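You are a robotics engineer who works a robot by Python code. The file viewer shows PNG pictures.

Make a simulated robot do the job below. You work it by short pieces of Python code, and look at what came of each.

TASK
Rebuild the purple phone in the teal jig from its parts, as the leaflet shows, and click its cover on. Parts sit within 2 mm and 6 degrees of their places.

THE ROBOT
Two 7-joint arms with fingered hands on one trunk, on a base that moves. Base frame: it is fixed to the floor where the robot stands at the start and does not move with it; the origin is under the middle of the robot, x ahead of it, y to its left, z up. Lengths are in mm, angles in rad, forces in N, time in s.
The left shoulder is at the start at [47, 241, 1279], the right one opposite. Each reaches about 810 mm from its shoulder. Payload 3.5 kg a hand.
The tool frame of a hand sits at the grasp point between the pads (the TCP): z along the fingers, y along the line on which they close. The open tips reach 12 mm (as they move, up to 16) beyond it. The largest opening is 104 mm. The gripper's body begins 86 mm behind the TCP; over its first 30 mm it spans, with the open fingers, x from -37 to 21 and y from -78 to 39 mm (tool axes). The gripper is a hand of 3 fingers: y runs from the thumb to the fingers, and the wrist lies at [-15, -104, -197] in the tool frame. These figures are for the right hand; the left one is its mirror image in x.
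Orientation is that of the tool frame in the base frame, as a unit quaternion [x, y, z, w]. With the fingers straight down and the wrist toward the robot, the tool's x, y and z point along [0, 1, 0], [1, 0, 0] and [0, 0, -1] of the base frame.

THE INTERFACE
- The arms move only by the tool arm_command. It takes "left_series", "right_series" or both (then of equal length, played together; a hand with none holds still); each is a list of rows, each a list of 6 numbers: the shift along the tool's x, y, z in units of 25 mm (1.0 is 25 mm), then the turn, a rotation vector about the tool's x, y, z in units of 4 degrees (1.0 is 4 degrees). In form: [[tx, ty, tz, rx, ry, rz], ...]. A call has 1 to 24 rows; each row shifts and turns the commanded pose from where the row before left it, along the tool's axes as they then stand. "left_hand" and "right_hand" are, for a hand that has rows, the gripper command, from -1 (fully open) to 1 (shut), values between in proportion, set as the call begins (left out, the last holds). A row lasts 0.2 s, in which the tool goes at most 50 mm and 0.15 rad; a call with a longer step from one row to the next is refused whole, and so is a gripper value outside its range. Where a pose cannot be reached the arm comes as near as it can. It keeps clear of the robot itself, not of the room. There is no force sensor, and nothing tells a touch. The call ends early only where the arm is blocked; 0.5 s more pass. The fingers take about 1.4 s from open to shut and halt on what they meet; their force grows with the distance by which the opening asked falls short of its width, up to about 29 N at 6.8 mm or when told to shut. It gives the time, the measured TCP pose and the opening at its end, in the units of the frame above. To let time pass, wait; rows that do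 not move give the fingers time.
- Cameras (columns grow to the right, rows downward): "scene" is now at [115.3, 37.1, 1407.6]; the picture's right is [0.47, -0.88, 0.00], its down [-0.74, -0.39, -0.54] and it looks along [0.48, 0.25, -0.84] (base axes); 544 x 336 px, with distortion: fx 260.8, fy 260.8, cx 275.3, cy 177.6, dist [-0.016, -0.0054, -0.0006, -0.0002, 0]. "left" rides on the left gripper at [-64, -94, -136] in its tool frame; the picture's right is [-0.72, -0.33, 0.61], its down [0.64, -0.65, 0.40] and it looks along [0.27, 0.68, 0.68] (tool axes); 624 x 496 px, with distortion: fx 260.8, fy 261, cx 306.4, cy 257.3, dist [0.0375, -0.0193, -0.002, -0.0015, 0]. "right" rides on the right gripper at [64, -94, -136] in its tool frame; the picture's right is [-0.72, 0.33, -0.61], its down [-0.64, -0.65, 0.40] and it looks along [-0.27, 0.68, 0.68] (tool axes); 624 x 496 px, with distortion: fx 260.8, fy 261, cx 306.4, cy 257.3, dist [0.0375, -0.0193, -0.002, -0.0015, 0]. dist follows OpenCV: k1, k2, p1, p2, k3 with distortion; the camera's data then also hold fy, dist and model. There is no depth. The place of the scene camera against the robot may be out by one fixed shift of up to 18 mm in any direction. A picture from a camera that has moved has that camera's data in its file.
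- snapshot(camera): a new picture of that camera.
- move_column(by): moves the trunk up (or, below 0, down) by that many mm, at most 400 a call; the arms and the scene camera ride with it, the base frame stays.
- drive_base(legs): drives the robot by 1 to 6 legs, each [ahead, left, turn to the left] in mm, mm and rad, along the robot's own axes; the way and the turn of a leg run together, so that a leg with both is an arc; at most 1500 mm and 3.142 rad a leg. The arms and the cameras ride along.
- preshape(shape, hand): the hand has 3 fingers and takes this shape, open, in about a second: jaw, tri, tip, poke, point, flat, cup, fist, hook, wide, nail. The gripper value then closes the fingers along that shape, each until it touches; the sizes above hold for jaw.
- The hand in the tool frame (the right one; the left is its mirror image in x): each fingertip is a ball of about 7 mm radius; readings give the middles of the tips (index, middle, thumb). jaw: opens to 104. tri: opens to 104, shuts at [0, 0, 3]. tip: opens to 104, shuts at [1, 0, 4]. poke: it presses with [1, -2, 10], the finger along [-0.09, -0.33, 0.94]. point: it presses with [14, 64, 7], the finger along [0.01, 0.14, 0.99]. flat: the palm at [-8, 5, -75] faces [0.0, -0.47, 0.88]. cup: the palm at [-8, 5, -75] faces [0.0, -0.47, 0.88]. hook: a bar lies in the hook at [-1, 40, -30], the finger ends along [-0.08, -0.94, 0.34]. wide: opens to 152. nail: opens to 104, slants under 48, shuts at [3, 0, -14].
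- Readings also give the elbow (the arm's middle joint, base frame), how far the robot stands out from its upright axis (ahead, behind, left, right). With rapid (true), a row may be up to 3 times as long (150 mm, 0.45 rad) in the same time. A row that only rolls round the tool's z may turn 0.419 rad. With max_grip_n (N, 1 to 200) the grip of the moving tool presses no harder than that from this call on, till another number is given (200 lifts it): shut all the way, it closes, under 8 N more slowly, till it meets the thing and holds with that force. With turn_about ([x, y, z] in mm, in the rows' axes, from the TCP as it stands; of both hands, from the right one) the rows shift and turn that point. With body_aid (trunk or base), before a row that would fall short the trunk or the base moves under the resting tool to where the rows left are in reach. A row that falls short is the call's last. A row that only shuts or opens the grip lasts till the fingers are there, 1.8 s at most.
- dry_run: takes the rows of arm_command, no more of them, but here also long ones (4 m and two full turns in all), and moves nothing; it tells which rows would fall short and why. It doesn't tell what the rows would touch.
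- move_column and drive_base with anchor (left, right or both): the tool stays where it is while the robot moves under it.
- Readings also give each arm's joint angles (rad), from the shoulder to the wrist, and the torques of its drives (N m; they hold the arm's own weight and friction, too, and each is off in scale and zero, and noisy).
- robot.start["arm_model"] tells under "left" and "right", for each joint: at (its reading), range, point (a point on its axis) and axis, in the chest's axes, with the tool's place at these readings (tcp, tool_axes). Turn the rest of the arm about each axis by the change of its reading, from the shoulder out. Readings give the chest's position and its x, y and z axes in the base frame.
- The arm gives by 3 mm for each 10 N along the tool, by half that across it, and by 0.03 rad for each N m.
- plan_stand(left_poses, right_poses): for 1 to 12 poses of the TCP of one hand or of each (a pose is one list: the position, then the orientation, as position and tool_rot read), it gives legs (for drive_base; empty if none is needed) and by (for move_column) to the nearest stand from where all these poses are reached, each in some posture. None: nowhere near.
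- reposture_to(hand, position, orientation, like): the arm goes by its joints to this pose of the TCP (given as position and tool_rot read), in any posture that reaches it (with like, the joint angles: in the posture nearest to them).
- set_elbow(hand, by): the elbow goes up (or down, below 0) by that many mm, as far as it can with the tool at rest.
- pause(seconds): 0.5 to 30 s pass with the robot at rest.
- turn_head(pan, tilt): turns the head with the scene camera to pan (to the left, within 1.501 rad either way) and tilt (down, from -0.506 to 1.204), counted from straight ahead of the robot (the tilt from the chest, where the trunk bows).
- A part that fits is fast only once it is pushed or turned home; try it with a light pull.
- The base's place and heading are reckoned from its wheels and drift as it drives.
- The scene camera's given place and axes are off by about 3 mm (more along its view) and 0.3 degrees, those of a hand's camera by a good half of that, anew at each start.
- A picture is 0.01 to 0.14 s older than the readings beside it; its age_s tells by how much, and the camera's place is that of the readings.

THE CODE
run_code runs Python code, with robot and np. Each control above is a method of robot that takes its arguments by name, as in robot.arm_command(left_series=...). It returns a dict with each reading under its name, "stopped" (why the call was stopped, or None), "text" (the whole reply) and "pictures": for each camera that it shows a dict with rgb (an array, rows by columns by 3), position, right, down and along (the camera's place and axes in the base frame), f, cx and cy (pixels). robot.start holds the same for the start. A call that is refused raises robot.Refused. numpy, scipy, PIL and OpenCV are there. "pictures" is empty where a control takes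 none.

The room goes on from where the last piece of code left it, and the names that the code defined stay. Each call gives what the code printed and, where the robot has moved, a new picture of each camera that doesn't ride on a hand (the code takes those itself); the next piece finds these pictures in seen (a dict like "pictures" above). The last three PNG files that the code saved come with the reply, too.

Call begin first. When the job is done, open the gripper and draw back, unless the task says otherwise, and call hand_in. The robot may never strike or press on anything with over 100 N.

Request:
begin()

```text
The code runs in /workdir/runs/start0.
clock: 0.0
left_position: [388.7, 413.9, 1095.6]
left_tool_rot: [0.707, 0.707, 0.0, 0.0]
left_grip_width: 103.6
left_shape: jaw
left_fingertips: [[-6.3, 57.9, 2.4], [10.8, 58.9, 4.1], [0.4, -58.9, 2.5]]
left_joint angles: [0.113, 0.941, 0.45, 2.25, 1.021, -1.7, 0.314]
left_joint torques: [5.66, 8.67, 5.18, 1.86, -0.07, 0.51, -0.09]
left_elbow: [78.8, 492.0, 1113.9]
right_position: [502.1, 6.1, 1101.0]
right_tool_rot: [0.707, 0.707, 0.0, 0.0]
right_grip_width: 103.6
right_shape: jaw
right_fingertips: [[6.2, 57.8, 3.4], [-10.3, 59.6, 3.6], [-0.2, -59.0, 1.9]]
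right_joint angles: [1.44, 0.202, -1.278, 1.728, -2.389, 1.733, -1.815]
right_joint torques: [13.25, 0.4, 6.11, 0.29, -0.47, -0.33, -0.09]
right_elbow: [342.0, -274.3, 1226.5]
trunk travel left (down, up): [-375.0, 379.0]
robot x, y, heading: [-0.8, -0.9, -0.003]
stands out: [578.0, 240.0, 565.0, 333.0]
chest position: [26.0, -0.5, 1280.4]
chest axes: [[0.9972, 0.0, -0.0753], [0.0, 1.0, 0.0], [0.0753, 0.0, 0.9972]]
head pan, tilt: [0.485, 0.998]
at 0 s; pictures: scene
```

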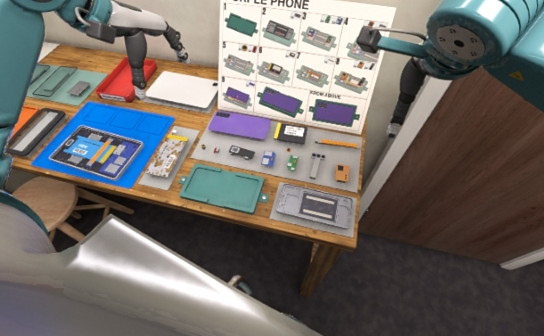

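```python
import json, os
from PIL import Image
print(robot.start.keys())
print({k:v for k,v in robot.start.items() if k not in('pictures','text')})
for c in ['scene','left','right']:
    r=robot.snapshot(camera=c)
    p=r['pictures'][c]
    print(c,{k:v for k,v in p.items() if k!='rgb'})
    im=Image.fromarray(p['rgb'])
    im.resize((im.width*2,im.height*2),Image.LANCZOS).save(f'{c}.png')
print(r['text'])
```

```text
dict_keys(['stopped', 'text', 'clock', 'left_position', 'left_tool_rot', 'left_grip_width', 'left_shape', 'left_fingertips', 'left_joint angles', 'left_joint torques', 'left_elbow', 'right_position', 'right_tool_rot', 'right_grip_width', 'right_shape', 'right_fingertips', 'right_joint angles', 'right_joint torques', 'right_elbow', 'trunk travel left (down, up)', 'robot x, y, heading', 'stands out', 'chest position', 'chest axes', 'head pan, tilt', 'pictures', 'arm_model'])
{'stopped': None, 'clock': 0.0, 'left_position': [388.7, 413.9, 1095.6], 'left_tool_rot': [0.707, 0.707, 0.0, 0.0], 'left_grip_width': 103.6, 'left_shape': 'jaw', 'left_fingertips': [[-6.3, 57.9, 2.4], [10.8, 58.9, 4.1], [0.4, -58.9, 2.5]], 'left_joint angles': [0.113, 0.941, 0.45, 2.25, 1.021, -1.7, 0.314], 'left_joint torques': [5.66, 8.67, 5.18, 1.86, -0.07, 0.51, -0.09], 'left_elbow': [78.8, 492.0, 1113.9], 'right_position': [502.1, 6.1, 1101.0], 'right_tool_rot': [0.707, 0.707, 0.0, 0.0], 'right_grip_width': 103.6, 'right_shape': 'jaw', 'right_fingertips': [[6.2, 57.8, 3.4], [-10.3, 59.6, 3.6], [-0.2, -59.0, 1.9]], 'right_joint angles': [1.44, 0.202, -1.278, 1.728, -2.389, 1.733, -1.815], 'right_joint torques': [13.25, 0.4, 6.11, 0.29, -0.47, -0.33, -0.09], 'right_elbow': [342.0, -274.3, 1226.5], 'trunk travel left (down, up)': [-375.0, 379.0], 'robot x, y, heading': [-0.8, -0.9, -0.003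], 'stands out': [578.0, 240.0, 565.0, 333.0], 'chest position': [26.0, -0.5, 1280.4], 'chest axes': [[0.9972, 0.0, -0.0753], [0.0, 1.0, 0.0], [0.0753, 0.0, 0.9972]], 'head pan, tilt': [0.485, 0.998], 'arm_model': {'left': {'at': [0.11397, 0.94003, 0.45117, 2.24938, 1.02137, -1.70065, 0.31433], 'range': [[-1.15192, 2.96706], [-0.40143, 2.56563], [-2.56563, 2.56563], [0.03491, 2.51327], [-2.86234, 2.86234], [-2.00713, 2.00713], [-3.00197, 3.00197]], 'point': [[20.0, 173.5, 0.0], [20.0, 240.5, 0.0], [26.1, 313.6, -53.0], [64.8, 491.5, -163.7], [137.2, 486.8, -104.6], [255.1, 428.8, 31.7], [291.4, 428.8, -9.6]], 'axis': [[0.0, -1.0, 0.0], [0.9935, 0.0, 0.1137], [-0.0671, -0.8076, 0.5859], [0.5158, -0.5308, -0.6725], [-0.6228, 0.3067, -0.7198], [-0.2324, -0.951, -0.2041], [-0.6602, 0.0001, 0.7511]], 'slides': [False, False, False, False, False, False, False], 'tcp': [374.0, 413.7, -157.1], 'tool_axes': [[0.0001, 1.0, 0.0], [0.9972, -0.0001, 0.0752], [0.0752, 0.0, -0.9972]]}, 'right': {'at': [1.44059, 0.20246, -1.27671, 1.72857, -2.38918, 1.73294, -1.81532], 'range': [[-1.15192, 2.96706], [-0.40143, 2.56563], [-2.56563, 2.56563], [0.03491, 2.51327], [-2.86234, 2.86234], [-2.00713, 2.00713], [-3.00197, 3.00197]], 'point': [[20.0, -173.5, 0.0], [20.0, -240.5, 0.0], [107.9, -258.7, -11.5], [319.5, -274.2, -30.8], [354.6, -190.4, -8.4], [368.4, -9.2, 44.4], [404.8, -9.2, 3.1]], 'axis': [[0.0, -1.0, 0.0], [-0.1299, 0.0, -0.9915], [0.9713, -0.2011, -0.1272], [0.0665, -0.2839, 0.9565], [0.0731, 0.9575, 0.2791], [-0.7287, 0.2423, -0.6405], [0.6602, -0.0001, -0.7511]], 'slides': [False, False, False, False, False, False, False], 'tcp': [487.4, 5.9, -144.4], 'tool_axes': [[0.0002, 1.0, 0.0], [0.9972, -0.0002, 0.0752], [0.0752, 0.0, -0.9972]]}}}
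scene {'position': array([ 115.3,   37.1, 1407.6]), 'right': array([ 0.4668, -0.8844,  0.    ]), 'down': array([-0.7436, -0.3925, -0.5414]), 'along': array([ 0.4788,  0.2527, -0.8408]), 'f': 260.8, 'cx': 275.3, 'cy': 177.6, 'fy': 260.8, 'dist': array([-0.016 , -0.0054, -0.0006, -0.0002,  0.    ]), 'model': 'radial', 'age_s': 0.044}
left {'position': array([ 294.4,  347.9, 1232.6]), 'right': array([-0.3274, -0.7188, -0.6133]), 'down': array([-0.6524,  0.6415, -0.4036]), 'along': array([ 0.6835,  0.268 , -0.679 ]), 'f': 260.8, 'cx': 306.4, 'cy': 257.3, 'fy': 261.0, 'dist': array([ 0.0375, -0.0193, -0.002 , -0.0015,  0.    ]), 'model': 'radial', 'age_s': 0.029}
right {'position': array([ 406.3,   69.9, 1234.4]), 'right': array([ 0.3274, -0.7197,  0.6122]), 'down': array([-0.653 , -0.6407, -0.4039]), 'along': array([ 0.683 , -0.2675, -0.6797]), 'f': 260.8, 'cx': 306.4, 'cy': 257.3, 'fy': 261.0, 'dist': array([ 0.0375, -0.0193, -0.002 , -0.0015,  0.    ]), 'model': 'radial', 'age_s': 0.017}
taken
at 0 s; pictures: scene.png, left.png, right.png
```

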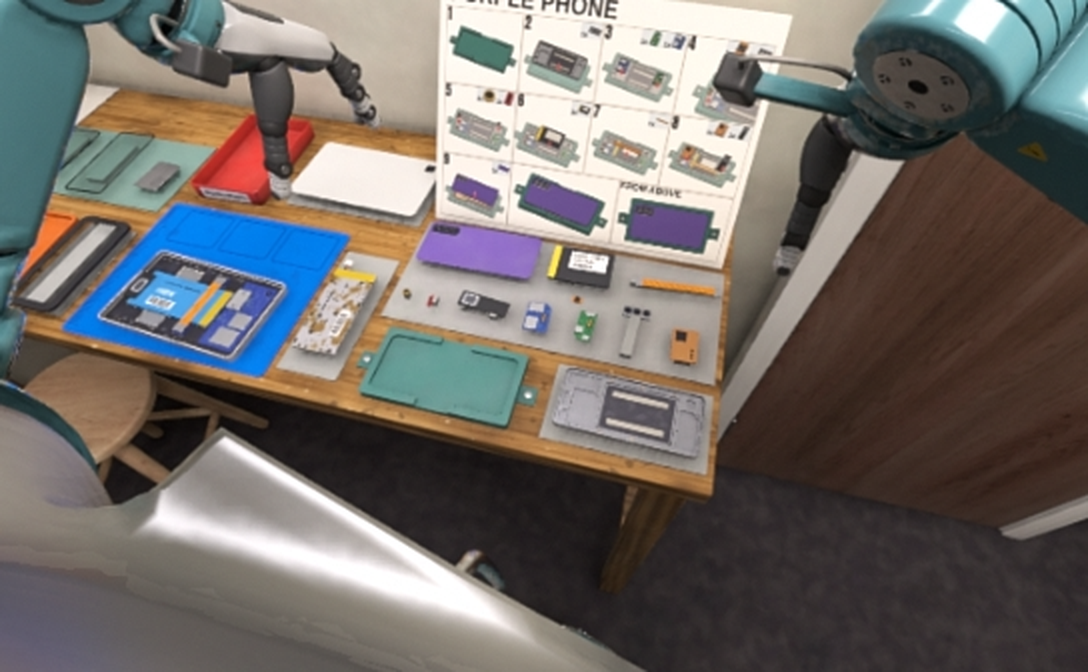

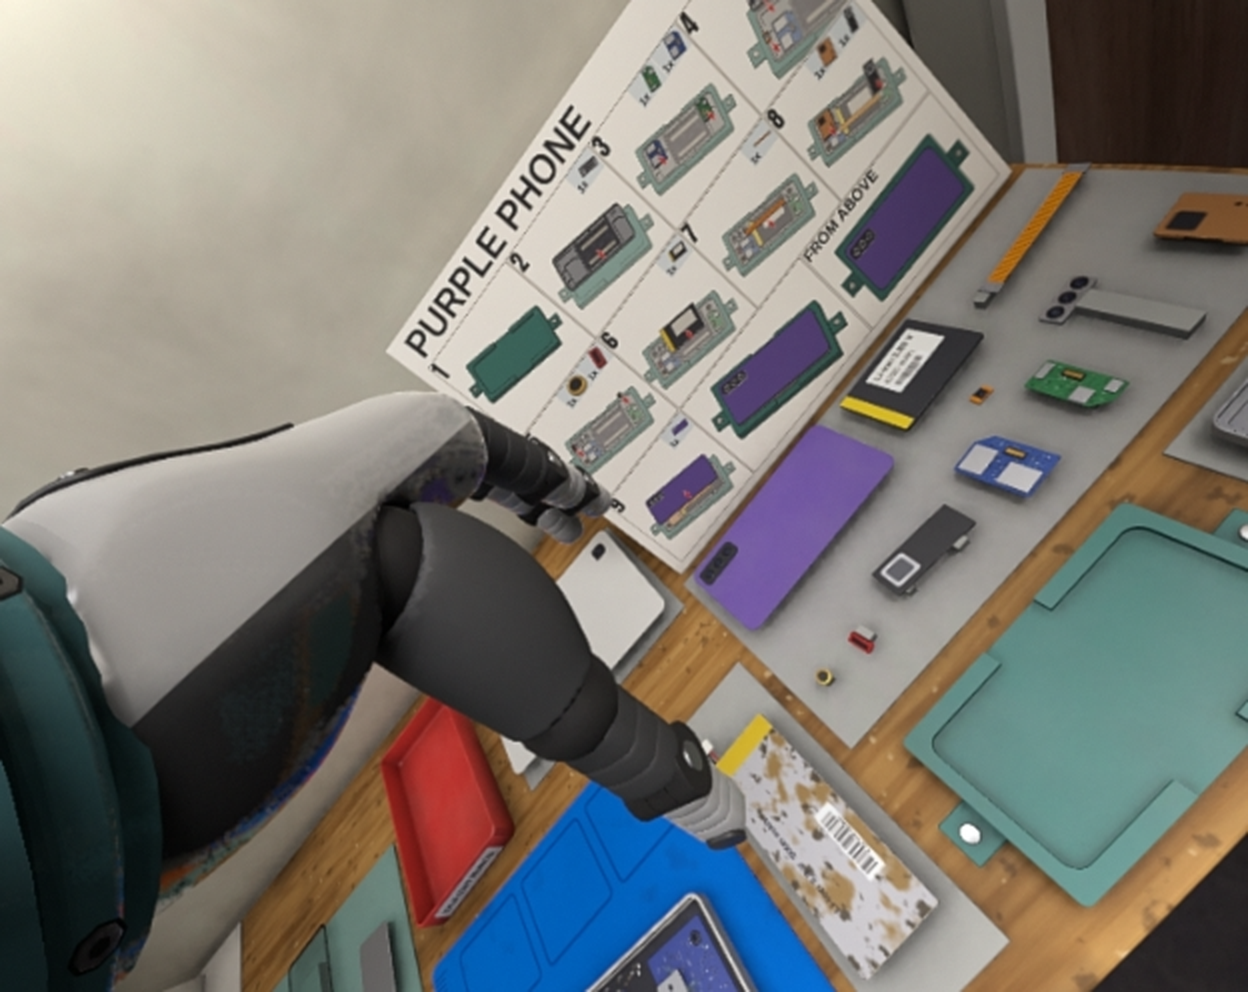

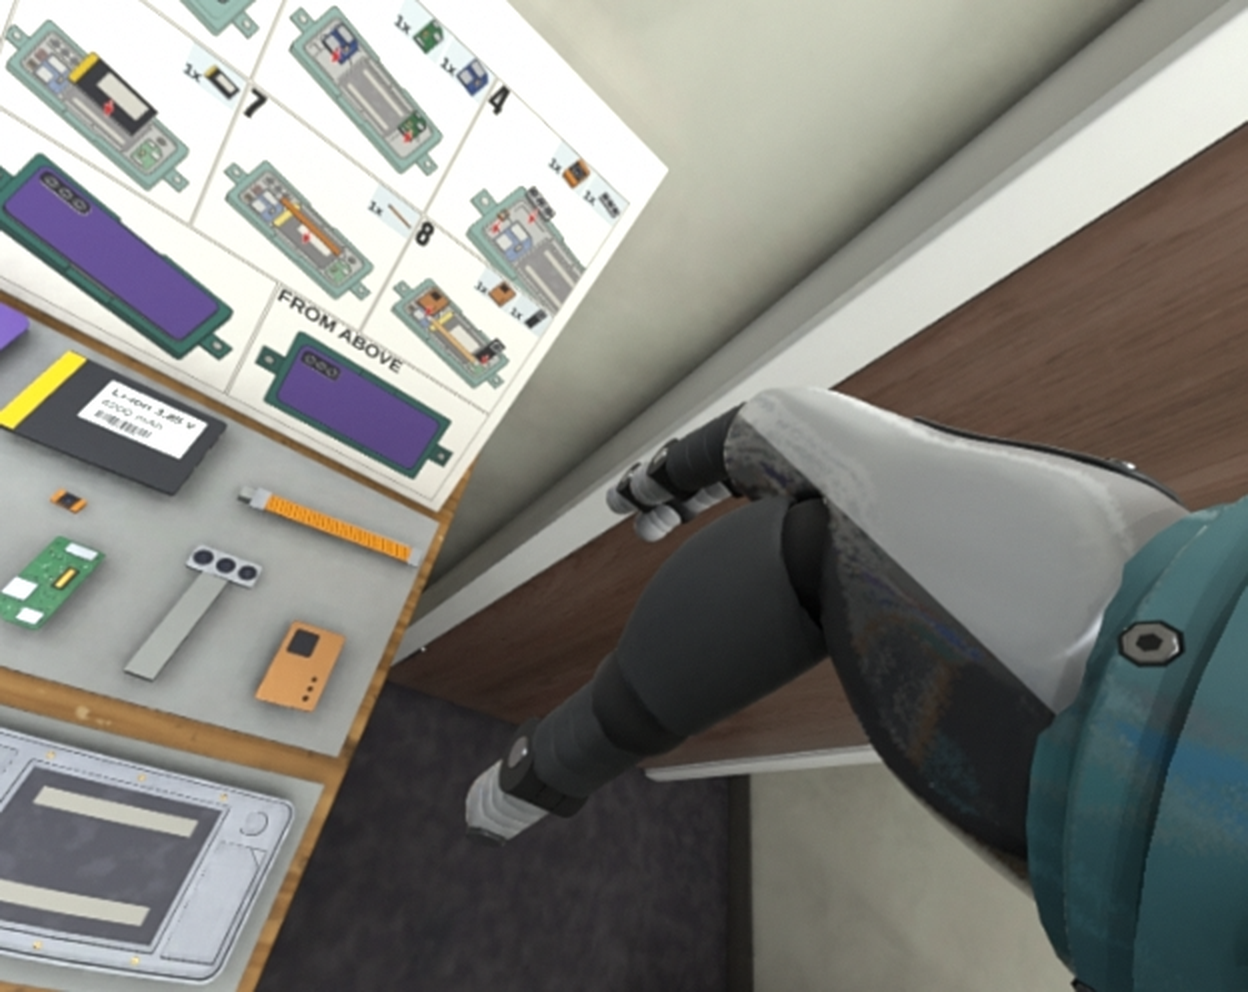

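```python
lib = r'''
import numpy as np, cv2, pickle
from PIL import Image, ImageDraw
from scipy.spatial.transform import Rotation as Rot
PICS={}
def snap(c,name=None):
    r=robot.snapshot(camera=c)
    p=dict(r['pictures'][c]); p['cam']=c
    for h in('left','right'):
        if h+'_position' in r:
            p[h+'_position']=np.array(r[h+'_position']); p[h+'_tool_rot']=np.array(r[h+'_tool_rot'])
    for h in('left','right'):
        if h+'_position' not in p:
            p[h+'_position']=np.array(ST[h+'_position']); p[h+'_tool_rot']=np.array(ST[h+'_tool_rot'])
    if name: 
        PICS[name]=p
        pickle.dump(p,open(f'pic_{name}.pkl','wb'))
    return p
def Kd(p):
    return np.array([[p['f'],0,p['cx']],[0,p.get('fy',p['f']),p['cy']],[0,0,1.]]),np.array(p['dist'],float)
def camR(p):
    M=np.array([p['right'],p['down'],p['along']],float).T
    U,S,Vt=np.linalg.svd(M); return U@Vt
def ray(p,uv):
    K,d=Kd(p)
    uv=np.array(uv,float).reshape(-1,1,2)
    n=cv2.undistortPointsIter(uv,K,d,None,None,(3,50,1e-9)).reshape(-1,2)
    v=np.c_[n,np.ones(len(n))]@camR(p).T
    return v/np.linalg.norm(v,axis=1)[:,None]
def proj(p,X):
    K,d=Kd(p)
    X=np.array(X,float).reshape(-1,3)
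    Xc=(X-p['position'])@camR(p)
    uv,_=cv2.projectPoints(Xc.reshape(-1,1,3),np.zeros(3),np.zeros(3),K,d)
    return uv.reshape(-1,2)
def onz(p,uv,z):
    v=ray(p,uv); t=(z-p['position'][2])/v[:,2]
    return p['position']+v*t[:,None]
def tri(obs):
    A=np.zeros((3,3));b=np.zeros(3)
    for p,uv in obs:
        v=ray(p,uv)[0]; M=np.eye(3)-np.outer(v,v); A+=M; b+=M@p['position']
    X=np.linalg.solve(A,b)
    return X,[np.round(proj(p,X)[0]-np.array(uv),1) for p,uv in obs]
def show(p,fn,s=2,box=None):
    im=Image.fromarray(p['rgb'])
    if box: im=im.crop(box)
    im.resize((int(im.width*s),int(im.height*s)),Image.LANCZOS).save(fn)
def warp(p,O,ex,ey,w,h,s,interp=cv2.INTER_CUBIC):
    # plane picture: origin O (top left), ex right, ey down, w x h mm, s px per mm
    W,H=int(round(w*s)),int(round(h*s))
    a,b=np.meshgrid((np.arange(W)+.5)/s,(np.arange(H)+.5)/s)
    X=np.array(O,float)+a[...,None]*np.array(ex,float)+b[...,None]*np.array(ey,float)
    K,d=Kd(p)
    Xc=(X.reshape(-1,3)-p['position'])@camR(p)
    x=Xc[:,0]/Xc[:,2];y=Xc[:,1]/Xc[:,2];r2=x*x+y*y
    bad=(Xc[:,2]<=0)|(r2>3.0)
    rad=1+d[0]*r2+d[1]*r2*r2+d[4]*r2**3
    xd=x*rad+2*d[2]*x*y+d[3]*(r2+2*x*x); yd=y*rad+d[2]*(r2+2*y*y)+2*d[3]*x*y
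    u=K[0,0]*xd+K[0,2]; v=K[1,1]*yd+K[1,2]
    u[bad]=-99
    return cv2.remap(p['rgb'],u.reshape(H,W).astype(np.float32),v.reshape(H,W).astype(np.float32),interp)
ST=dict(robot.start)
def upd(r):
    for k,v in r.items():
        if k not in('pictures',): ST[k]=v
    if r.get('stopped'): print('STOPPED:',r['stopped'])
    return r
def pose(h):
    return np.array(ST[h+'_position'],float),Rot.from_quat(ST[h+'_tool_rot'])
'''
open('lib.py','w').write(lib)
exec(lib)
S=snap('scene','s0');L=snap('left','l0');R=snap('right','r0')
r=robot.snapshot(camera='left'); print(r.keys())
h=lambda u,v:((u+.5)/2-.5,(v+.5)/2-.5)
print('orange small',tri([(S,h(577,299)),(L,h(982,394)),(R,h(69,500))]))
print('leaflet br',tri([(S,h(722,267)),(L,h(1012,171)),(R,h(438,511))]))
print('leaflet tr',tri([(S,h(791,14)),(R,h(668,169))]))
print('leaflet bl',tri([(S,h(436,217)),(L,h(683,573))]))
print('mat corner',tri([(S,h(383,315)),(L,h(851,746))]))
print('mat corner2',tri([(S,h(714,384)),(R,h(339,756))]))
print('jig screw',tri([(S,h(366,359)),(L,h(969,833))]))
```

```text
dict_keys(['stopped', 'text', 'taken', 'pictures'])
orange small (array([512.66893765, 209.41566221, 867.86943624]), [array([-0.4,  1.5]), array([ 0.4, -1.5]), array([ 0.2, -3.1])])
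leaflet br (array([652.58817432,  60.1691595 , 868.14064894]), [array([-1.8,  2. ]), array([ 0.6, -2.1]), array([ 2.3, -2.2])])
leaflet tr (array([ 971.58642255,  108.54495824, 1060.28016989]), [array([0.4, 0.2]), array([-0.4, -0.7])])
leaflet bl (array([544.75055493, 453.62448854, 881.79703766]), [array([-0.5,  0.8]), array([-0.8, -1.5])])
mat corner (array([374.13986157, 419.24620264, 871.39607799]), [array([-0.2,  0.1]), array([-0.1, -0.5])])
mat corner2 (array([472.21235685,  11.17847541, 875.14527048]), [array([-0.8, -0.1]), array([1.7, 0.4])])
jig screw (array([311.94265043, 394.50008332, 872.07595642]), [array([ 0.6, -0.3]), array([0.3, 1.7])])
at 0 s; pictures: none, as the robot has not moved
```

```python
import time
a=np.radians(15.3)
ef=np.array([np.cos(a),np.sin(a),0]); er=np.array([np.sin(a),-np.cos(a),0])
O=np.array([0,0,870.])+ef*720+er*(-450)
for n,p in(('S',S),('L',L),('R',R)):
    Image.fromarray(warp(p,O,er,-ef,650,450,2)).save(f'top{n}.png')
```

```text
at 0 s; pictures: topS.png, topL.png, topR.png
```

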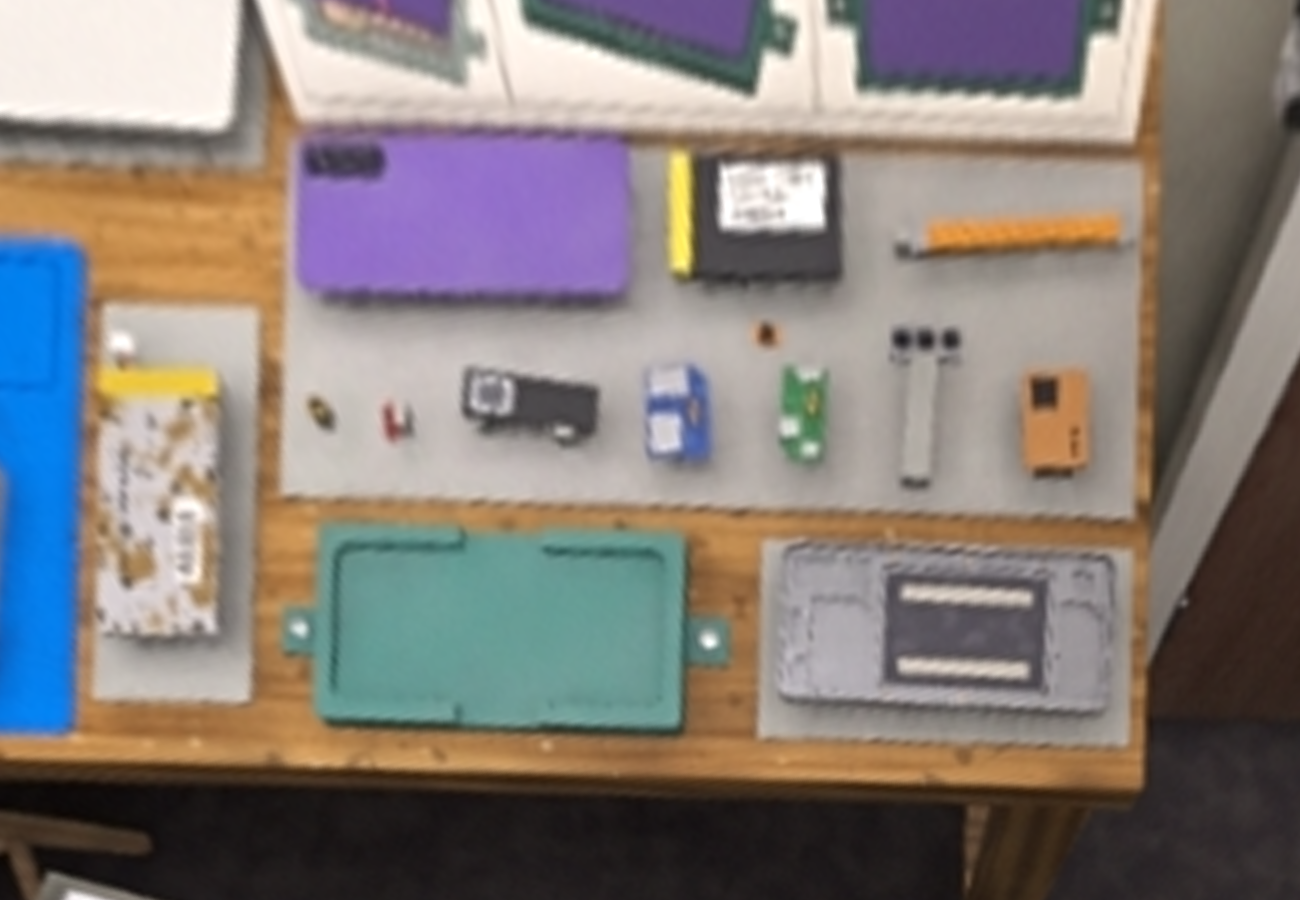

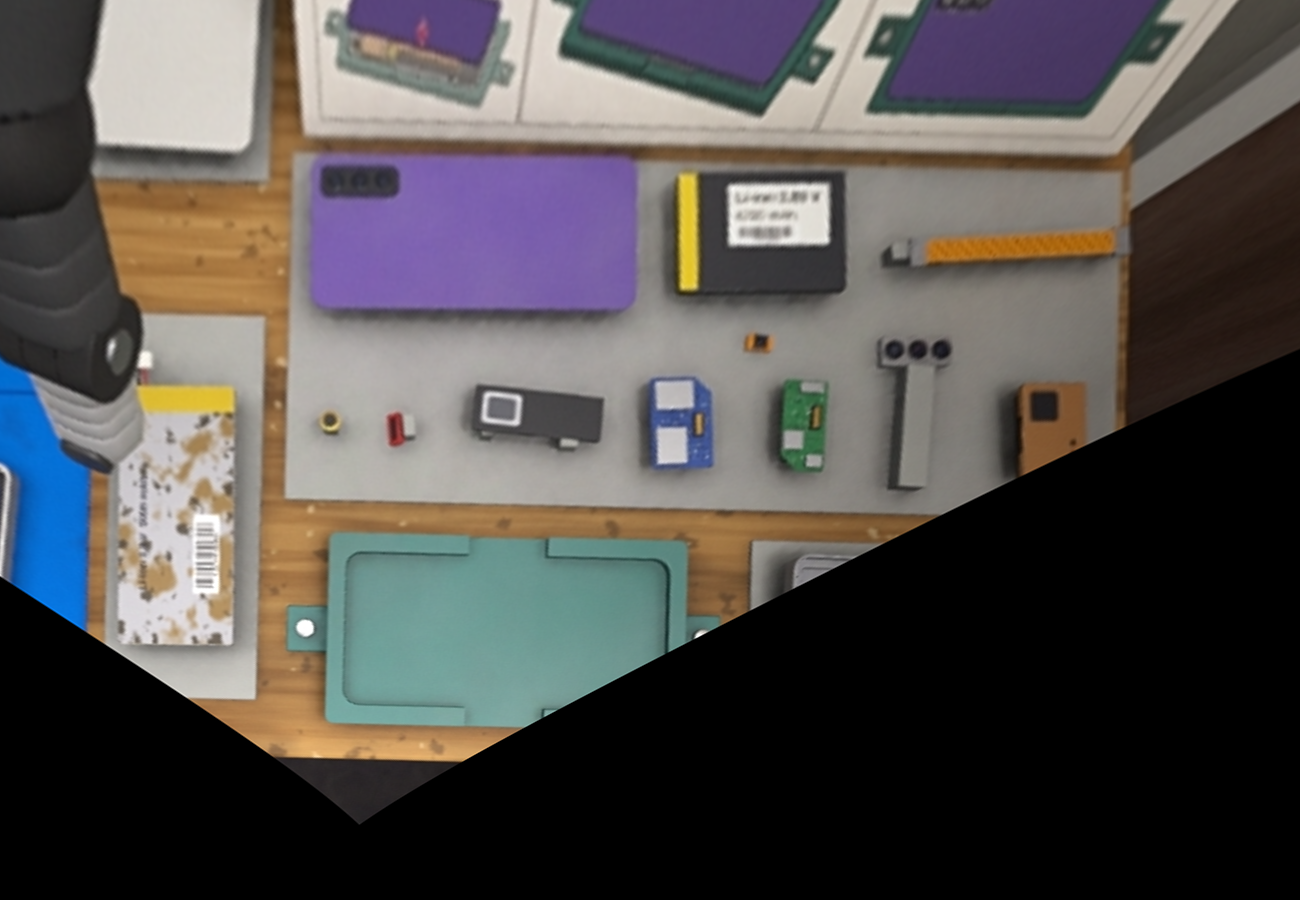

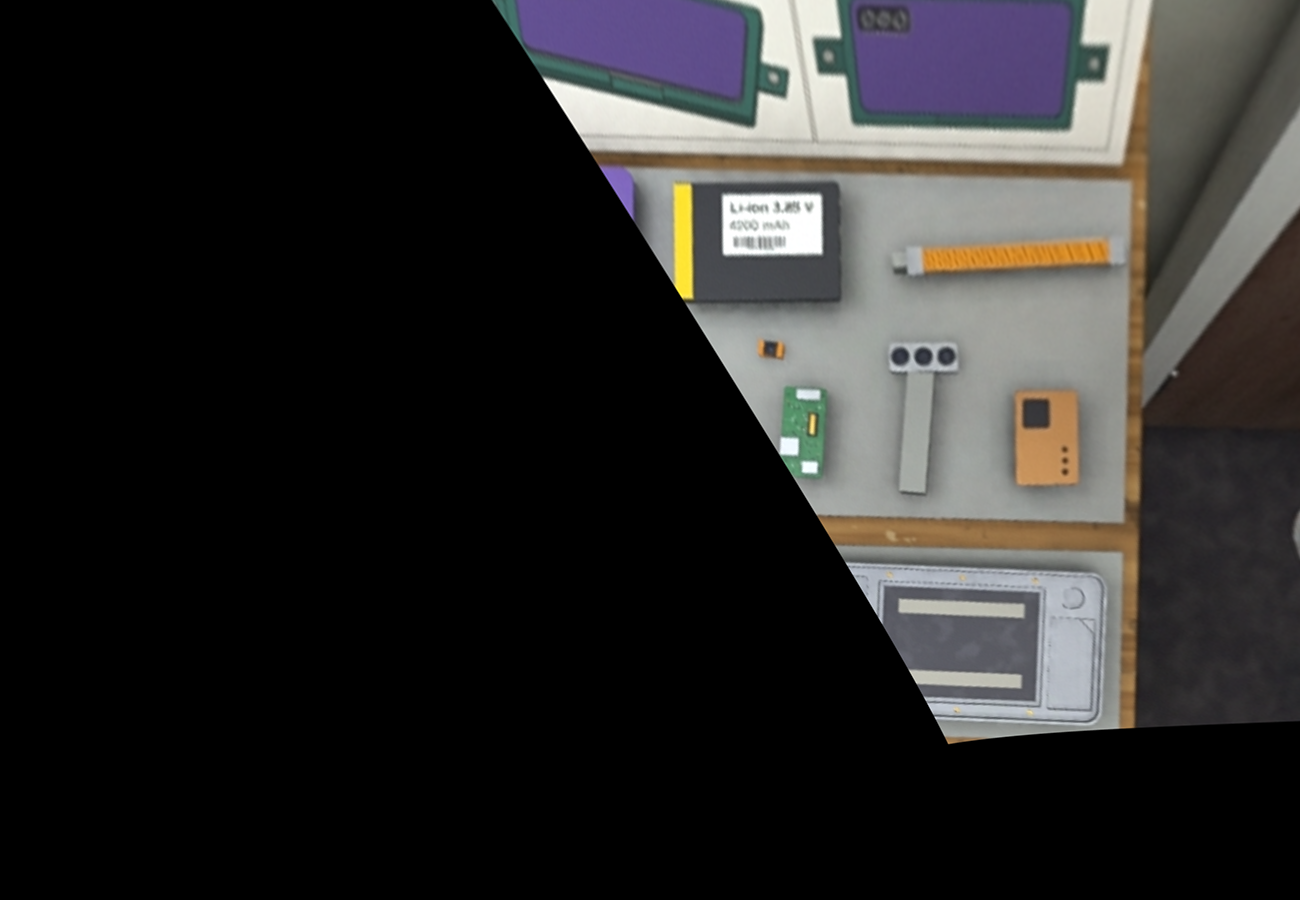

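```python
h=lambda u,v:((u+.5)/2-.5,(v+.5)/2-.5)
a=np.radians(13.7)
ef=np.array([np.cos(a),np.sin(a),0]); er=np.array([np.sin(a),-np.cos(a),0])
def T(X): X=np.array(X); return np.round([X@er,X@ef,X[2]],1)
for n,o in [('4',[(L,h(690,24)),(R,h(499,99)),(S,h(692,42))]),('8',[(L,h(775,118)),(R,h(424,233)),(S,h(672,118))]),('7',[(L,h(690,234)),(R,h(255,103)),(S,h(597,111))]),
  ('1',[(L,h(440,371)),(S,h(450,14))]),('9',[(L,h(618,505)),(S,h(446,159))]),('br',[(S,h(722,267)),(L,h(1012,171)),(R,h(438,511))]),('bl',[(S,h(436,217)),(L,h(683,573))])]:
    X,e=tri(o); print(n,T(X),e)
print(T(ST['left_position']),T(ST['right_position']))
```

```text
4 [  -4.5  780.9 1086.2] [array([-1.5, -1. ]), array([ 3.7, -4.6]), array([-1.1,  4.1])]
8 [  -7.6  733.  1015.7] [array([-0.9, -1.6]), array([ 1.7, -6.4]), array([-0.4,  4.3])]
7 [-104.7  735.9 1011.9] [array([-0.7, -1.3]), array([ 2.4, -4.1]), array([-0.8,  2.9])]
1 [-306.1  783.2 1087.8] [array([-2.8, -1.1]), array([0.5, 1.9])]
9 [-300.6  681.2  948.4] [array([-1.4, -1.7]), array([-0.4,  1.3])]
br [ 96.1 648.3 868.1] [array([-1.8,  2. ]), array([ 0.6, -2.1]), array([ 2.3, -2.2])]
bl [-311.7  636.7  881.8] [array([-0.5,  0.8]), array([-0.8, -1.5])]
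[-310.1  475.7 1095.6] [ 113.   489.3 1101. ]
at 0 s; pictures: none, as the robot has not moved
```

```python
lib2 = r'''
A_T=np.radians(13.7)
ef=np.array([np.cos(A_T),np.sin(A_T),0]); er=np.array([np.sin(A_T),-np.cos(A_T),0]); ez=np.array([0,0,1.])
TM=np.array([er,ef,ez]).T   # table axes (right, forward, up) -> base
def T(X): return np.round(np.array(X,float)@TM,1)
def Tt(X): return np.array(X,float)@TM
def B(*a): 
    a=np.array(a[0] if len(a)==1 else a,float); return a@TM.T
def down(yaw=0,tilt=0,roll=0):
    # fingers down, tool y along table forward turned by yaw (deg, ccw from above)
    R0=Rot.from_matrix(np.array([-er,ef,-ez]).T)
    return Rot.from_euler('z',yaw,degrees=True)*R0*Rot.from_euler('x',tilt,degrees=True)*Rot.from_euler('y',roll,degrees=True)
def rows_to(p0,R0,p1,R1,step=30,astep=6.5,nmin=1):
    d=np.array(p1,float)-p0; rv=(R0.inv()*R1).as_rotvec()
    n=max(nmin,int(np.ceil(np.linalg.norm(d)/step)),int(np.ceil(np.degrees(np.linalg.norm(rv))/astep)))
    rows=[]
    for i in range(n):
        Ri=R0*Rot.from_rotvec(rv*i/n)
        rows.append([float(x) for x in np.r_[Ri.inv().apply(d/n)/25,np.degrees(rv/n)/4]])
    return rows
def cmd(h,rows,grip=None,**kw):
    r=None
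    for i in range(0,len(rows),24):
        a={h+'_series':rows[i:i+24]}
        if grip is not None: a[h+'_hand']=float(grip)
        r=upd(robot.arm_command(**a,**kw))
        if r.get('stopped'): break
    return r
def move(h,p1,R1=None,step=30,astep=6.5,grip=None,quiet=False,**kw):
    p0,R0=pose(h)
    if R1 is None: R1=R0
    r=cmd(h,rows_to(p0,R0,p1,R1,step,astep),grip,**kw)
    p,R=pose(h)
    if not quiet: print(h,'at',T(p),'err',T(p-p1),'rot err',np.round(np.degrees((R*R1.inv()).as_rotvec())@TM,2),'w',ST[h+'_grip_width'])
    return r
def dry(h,wps):
    p0,R0=pose(h); rows=[]
    for p1,R1 in wps:
        rows+=rows_to(p0,R0,p1,R1,step=200,astep=30); p0,R0=np.array(p1,float),R1
    r=robot.dry_run(**{h+'_series':rows}); return r['text']
CAMP={'right':np.array([64,-94,-136.]),'left':np.array([-64,-94,-136.])}
'''
open('lib2.py','w').write(lib2); exec(lib2)
r=upd(robot.preshape(shape='fist',hand='right')); print(r['text'])
r=upd(robot.preshape(shape='fist',hand='left'))
for c in('left','right'):
    p=snap(c); show(p,c+'.png',1.5)
    P,Rr=pose(c)
    print(c,Rr.inv().apply(p['position']-P),np.round(Rr.inv().as_matrix()@camR(p),4).T)
print(dry('right',[(B(50,560,1100),down(0))]))
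```

```text
clock: 1.6
left_position: [388.6, 413.9, 1095.6]
left_tool_rot: [0.707, 0.707, 0.0, 0.0]
left_grip_width: 103.6
left_shape: jaw
left_fingertips: [[-6.3, 57.9, 2.4], [10.8, 58.9, 4.1], [0.4, -58.9, 2.5]]
left_joint angles: [0.113, 0.941, 0.45, 2.25, 1.021, -1.7, 0.314]
left_joint torques: [5.69, 8.65, 5.36, 1.85, -0.1, 0.5, -0.1]
left_elbow: [78.8, 492.0, 1113.9]
right_position: [502.0, 6.1, 1101.0]
right_tool_rot: [0.707, 0.707, 0.0, 0.0]
right_grip_width: 0.0
right_shape: fist
right_fingertips: [[5.1, -5.3, -54.4], [-9.1, -7.7, -53.1], [22.0, 20.9, -20.2]]
right_joint angles: [1.44, 0.202, -1.278, 1.73, -2.389, 1.733, -1.815]
right_joint torques: [13.38, 0.54, 5.97, 0.26, -0.42, -0.3, -0.1]
right_elbow: [342.0, -274.3, 1226.5]
trunk travel left (down, up): [-375.0, 379.0]
robot x, y, heading: [-0.8, -0.9, -0.003]
stands out: [545.0, 240.0, 565.0, 333.0]
chest position: [26.0, -0.5, 1280.4]
chest axes: [[0.9972, 0.0, -0.0753], [0.0, 1.0, 0.0], [0.0753, 0.0, 0.9972]]
head pan, tilt: [0.485, 0.998]
left [ -66.   -94.3 -136.9] [[-0.7186 -0.3274  0.6135]
 [ 0.6417 -0.6522  0.4036]
 [ 0.268   0.6837  0.6787]]
right [  63.8  -95.9 -133.4] [[-0.7197  0.3275 -0.6122]
 [-0.6407 -0.653   0.4039]
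 [-0.2675  0.6829  0.6797]]
every row is in reach
right fingertips at the last pose, as now bent (base frame): [[550.0, 88.0, 1157.0], [551.0, 74.0, 1156.0], [569.0, 108.0, 1119.0]]
at 3 s; pictures: scene, left.png, right.png
```

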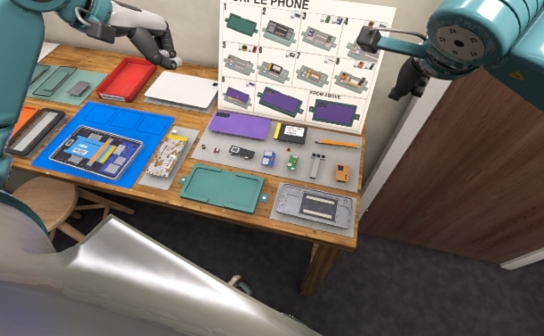

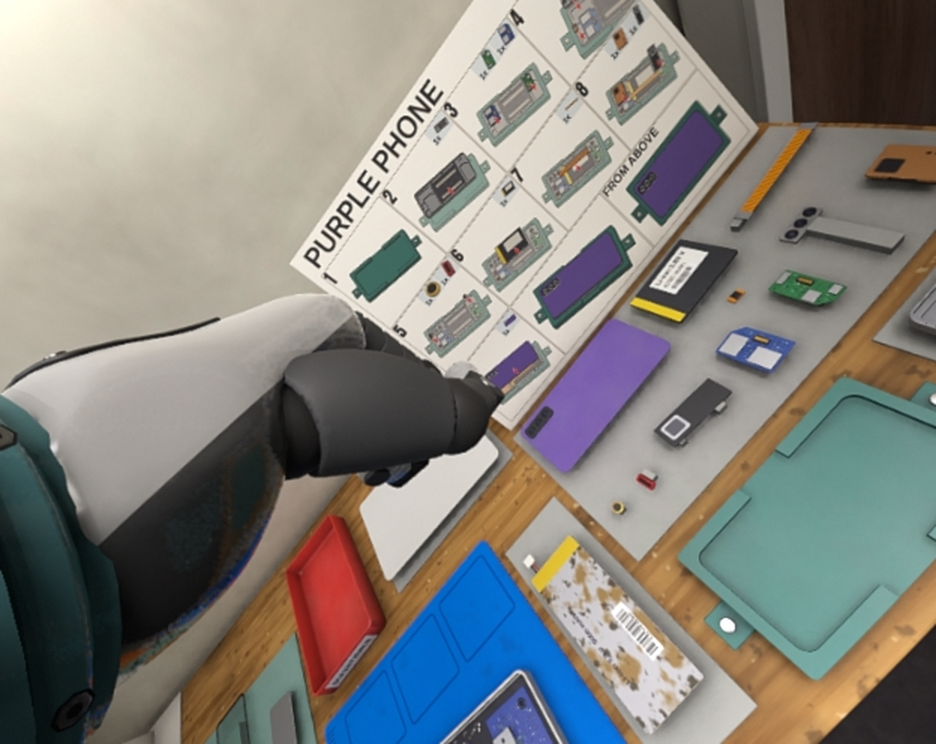

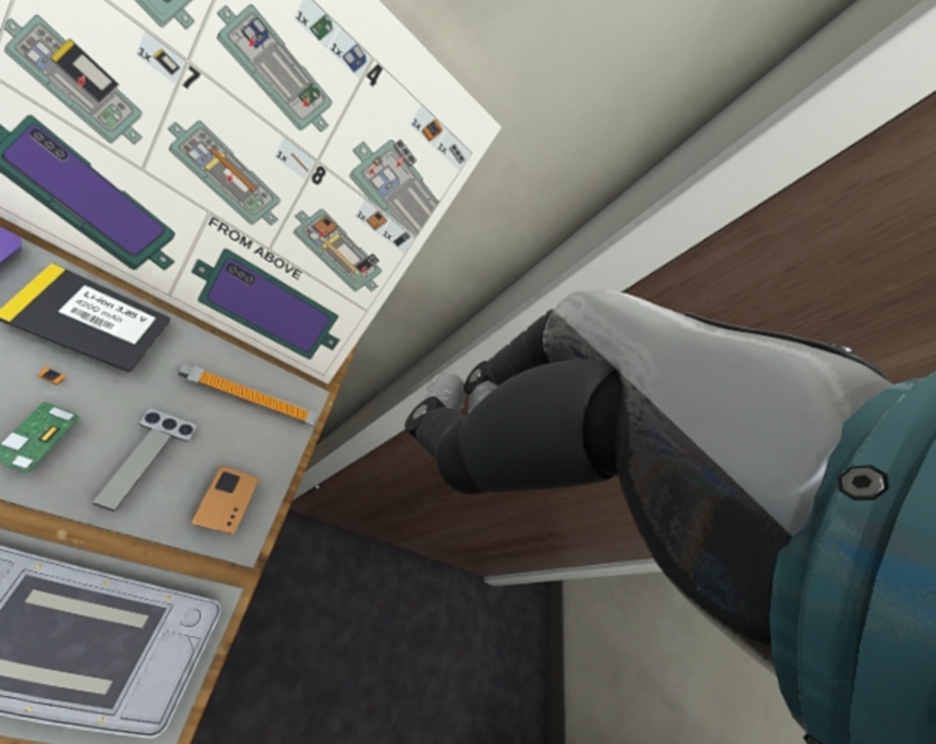

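```python
print([T(x) for x in onz(S,[h(725,468),h(1000,533),h(1085,515)],0)])
LO=np.array([-312,643,870.]); lu=np.array([0,np.sin(np.radians(33)),np.cos(np.radians(33))]); ln=np.array([0,-lu[2],lu[1]])
Image.fromarray(warp(PICS['l0'],B(LO+lu*320+[-10,0,0]),er,-B(lu),440,330,2.5)).save('leafL.png')
def viewpose(hn,u,v,dist=200,yaw=26,tilt=0):
    tgt=LO+np.array([u,0,0])+lu*v
    R=down(-yaw if hn=='right' else yaw,tilt)
    cam=B(tgt+ln*dist)
    P=cam-R.apply(CAMP[hn])
    sx=1 if hn=='right' else -1
    box=np.array([[x*sx,y,z] for x in(-28,28) for y in(-52,41) for z in(-129,-12)])
    W=Tt(P+R.apply(box))
    return P,R,((W-LO)@ln).min(),W[:,2].min()
for hn,u,v in[('right',355,215),('right',255,215),('right',355,130),('right',255,130),('left',155,215),('left',155,130),('left',55,130)]:
    P,Rr,c,z=viewpose(hn,u,v); print(hn,u,v,T(P),round(c),round(z),dry(hn,[(P,Rr)]).split('\n')[0])
```

```text
[array([338.9, 753.5,   0. ]), array([1072.7,  745. ,    0. ]), array([1319.1,  851.9,    0. ])]
right 355 215 [ 141.7  648.8 1023.2] 44 1035 every row is in reach
right 255 215 [  41.7  648.8 1023.2] 44 1035 right hand would fall short: row 1 (row 1: joint 2 at its end (1 is at the shoulder); short by 31.0 mm and 0.035 rad; no clear posture reaches the last pose from here; it does with the base 100.0 mm ahead and 0.0 to the left; it does with the tool turned by [0.279, -0.436, 0.0] rad about the base axes; with body_aid the robot looks for a place from which the rows are in reach)
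right 355 130 [141.7 602.5 952. ] 44 964 every row is in reach
right 255 130 [ 41.7 602.5 952. ] 44 964 every row is in reach
left 155 215 [-255.7  648.8 1023.2] 44 1035 every row is in reach
left 155 130 [-255.7  602.5  952. ] 44 964 every row is in reach
left 55 130 [-355.7  602.5  952. ] 44 964 every row is in reach
at 3 s; pictures: scene, leafL.png
```

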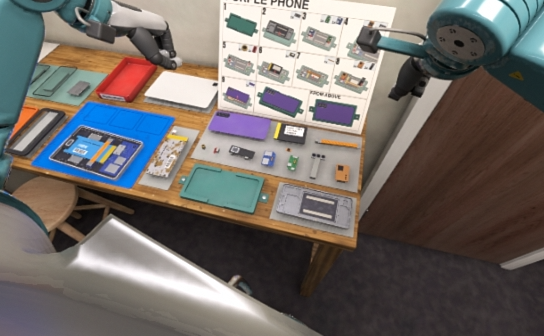

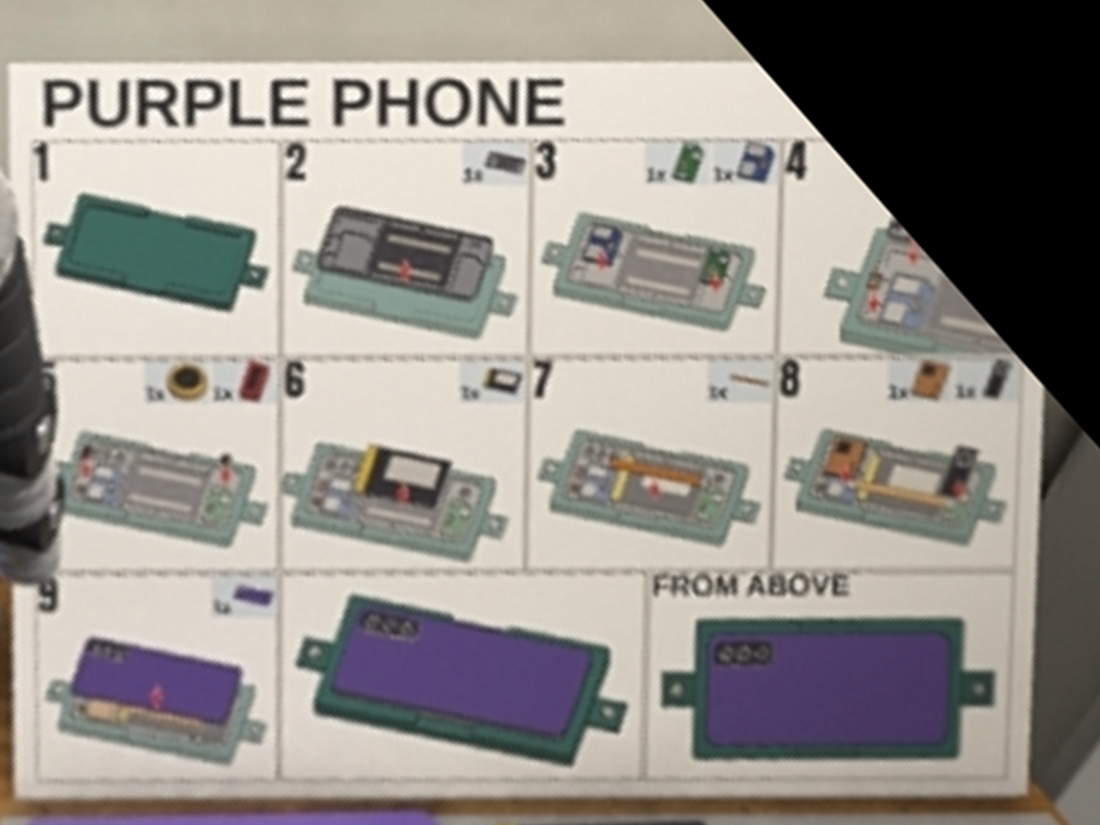

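```python
def leaf(p,u0,v1,w,hh,s,fn):
    im=Image.fromarray(warp(p,B(LO+lu*v1+[u0,0,0]),er,-B(lu),w,hh,s)); im.save(fn); return im
P,Rr,c,z=viewpose('right',345,215,dist=210)
move('right',P,Rr)
p=snap('right','lf4'); show(p,'right.png',1.5)
leaf(p,200,275,215,190,6,'leaf.png')
print(ST['right_joint angles'])
```

```text
right at [ 132.7  642.3 1029.1] err [1.  1.9 0.4] rot err [-0.3   0.11 -0.2 ] w 0.0
[1.503, -0.241, -1.452, 0.525, -2.334, 1.192, -2.042]
at 5 s; pictures: scene, right.png, leaf.png
```

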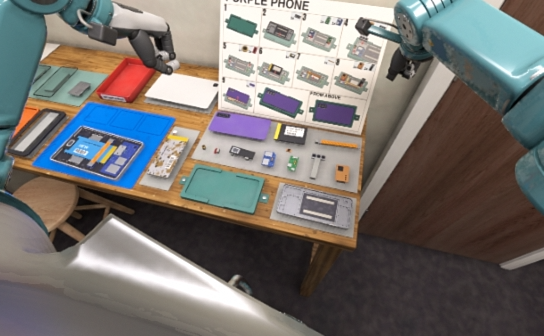

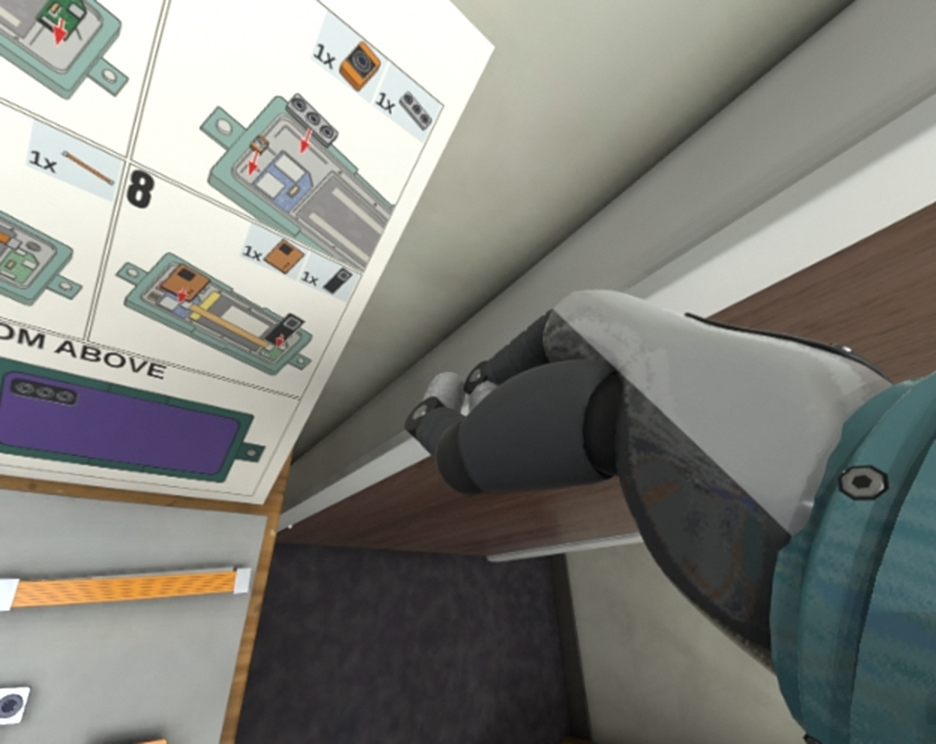

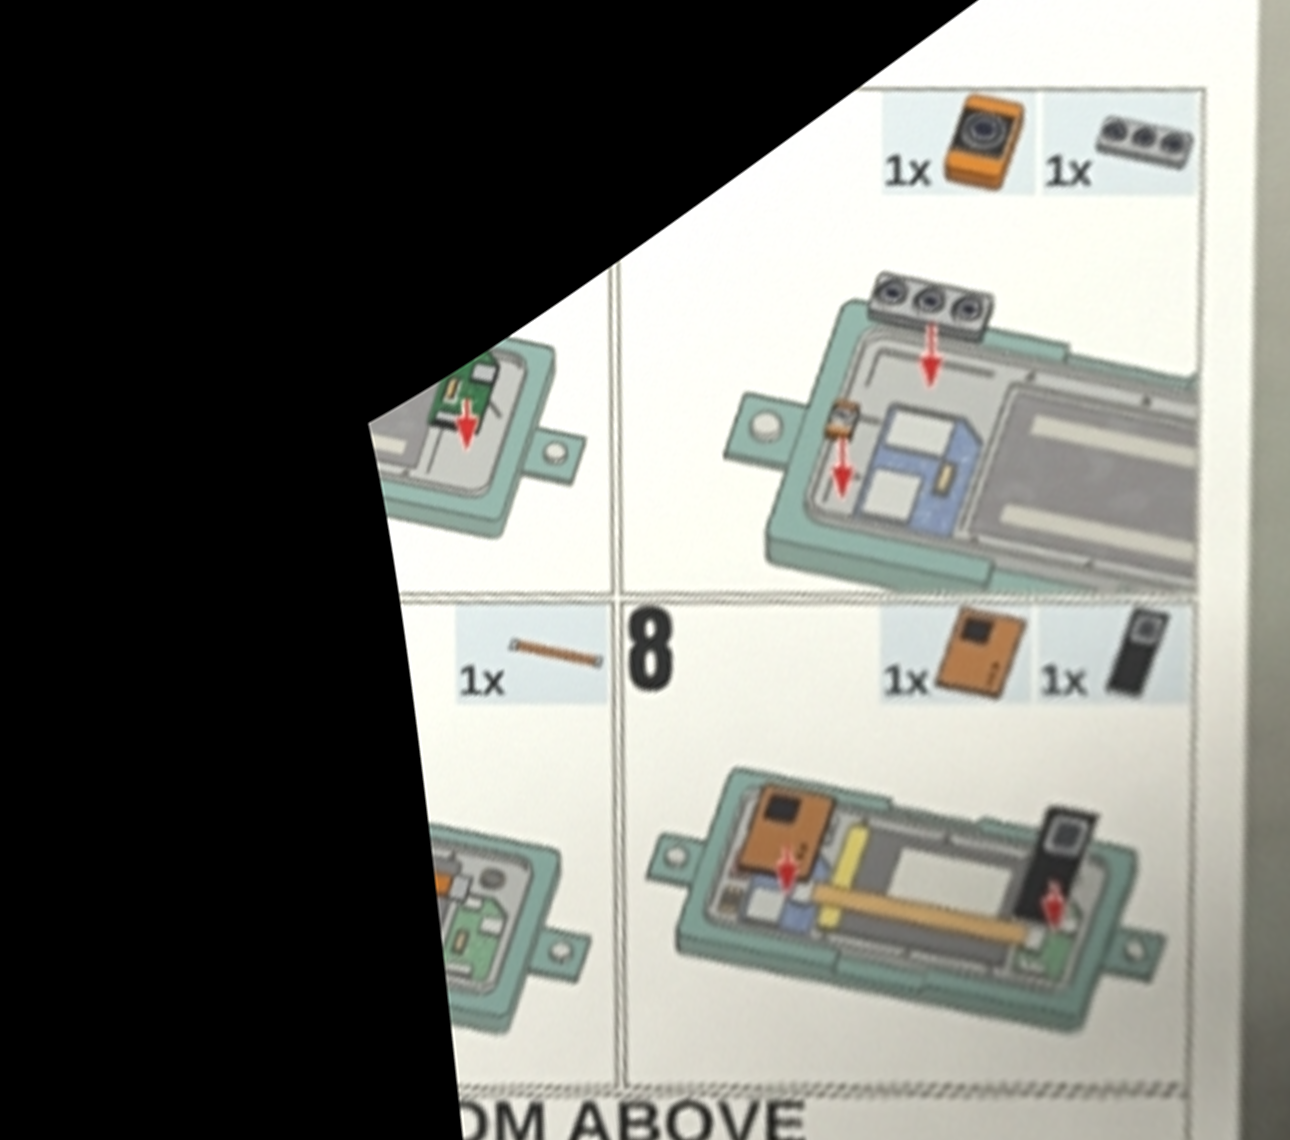

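```python
P,Rr,c,z=viewpose('right',345,135,dist=190); print(c,z)
move('right',P,Rr)
p=snap('right','lf8'); leaf(p,290,180,115,95,10,'leaf8.png')
P,Rr,c,z=viewpose('right',245,135,dist=190); print(dry('right',[(P,Rr)]))
move('right',P,Rr)
p=snap('right','lf7'); leaf(p,190,180,115,95,10,'leaf7.png')
show(p,'right.png',1.5)
print(ST['right_joint angles'])
```

```text
33.93818759726398 962.7019433254873
right at [130.3 613.2 948.7] err [-1.4 -0.4 -2. ] rot err [ 0.15 -0.31  0.44] w 0.0
right hand would fall short: row 1 (row 1: joint 2 at its end (1 is at the shoulder); short by 31.0 mm and 0.0 rad; the last pose is in reach with the trunk moved by -50.0 mm; with body_aid the robot looks for a place from which the rows are in reach)
right fingertips at the last pose, as now bent (base frame): [[599.0, 119.0, 1009.0], [595.0, 106.0, 1008.0], [625.0, 129.0, 971.0]]
right at [ 64.7 613.6 949.9] err [32.9  0.  -0.8] rot err [ 0.41 -0.06 -0.2 ] w 0.0
[1.367, -0.408, -1.588, 0.412, -2.395, 1.107, -1.866]
at 7 s; pictures: scene, leaf8.png, leaf7.png, right.png
```

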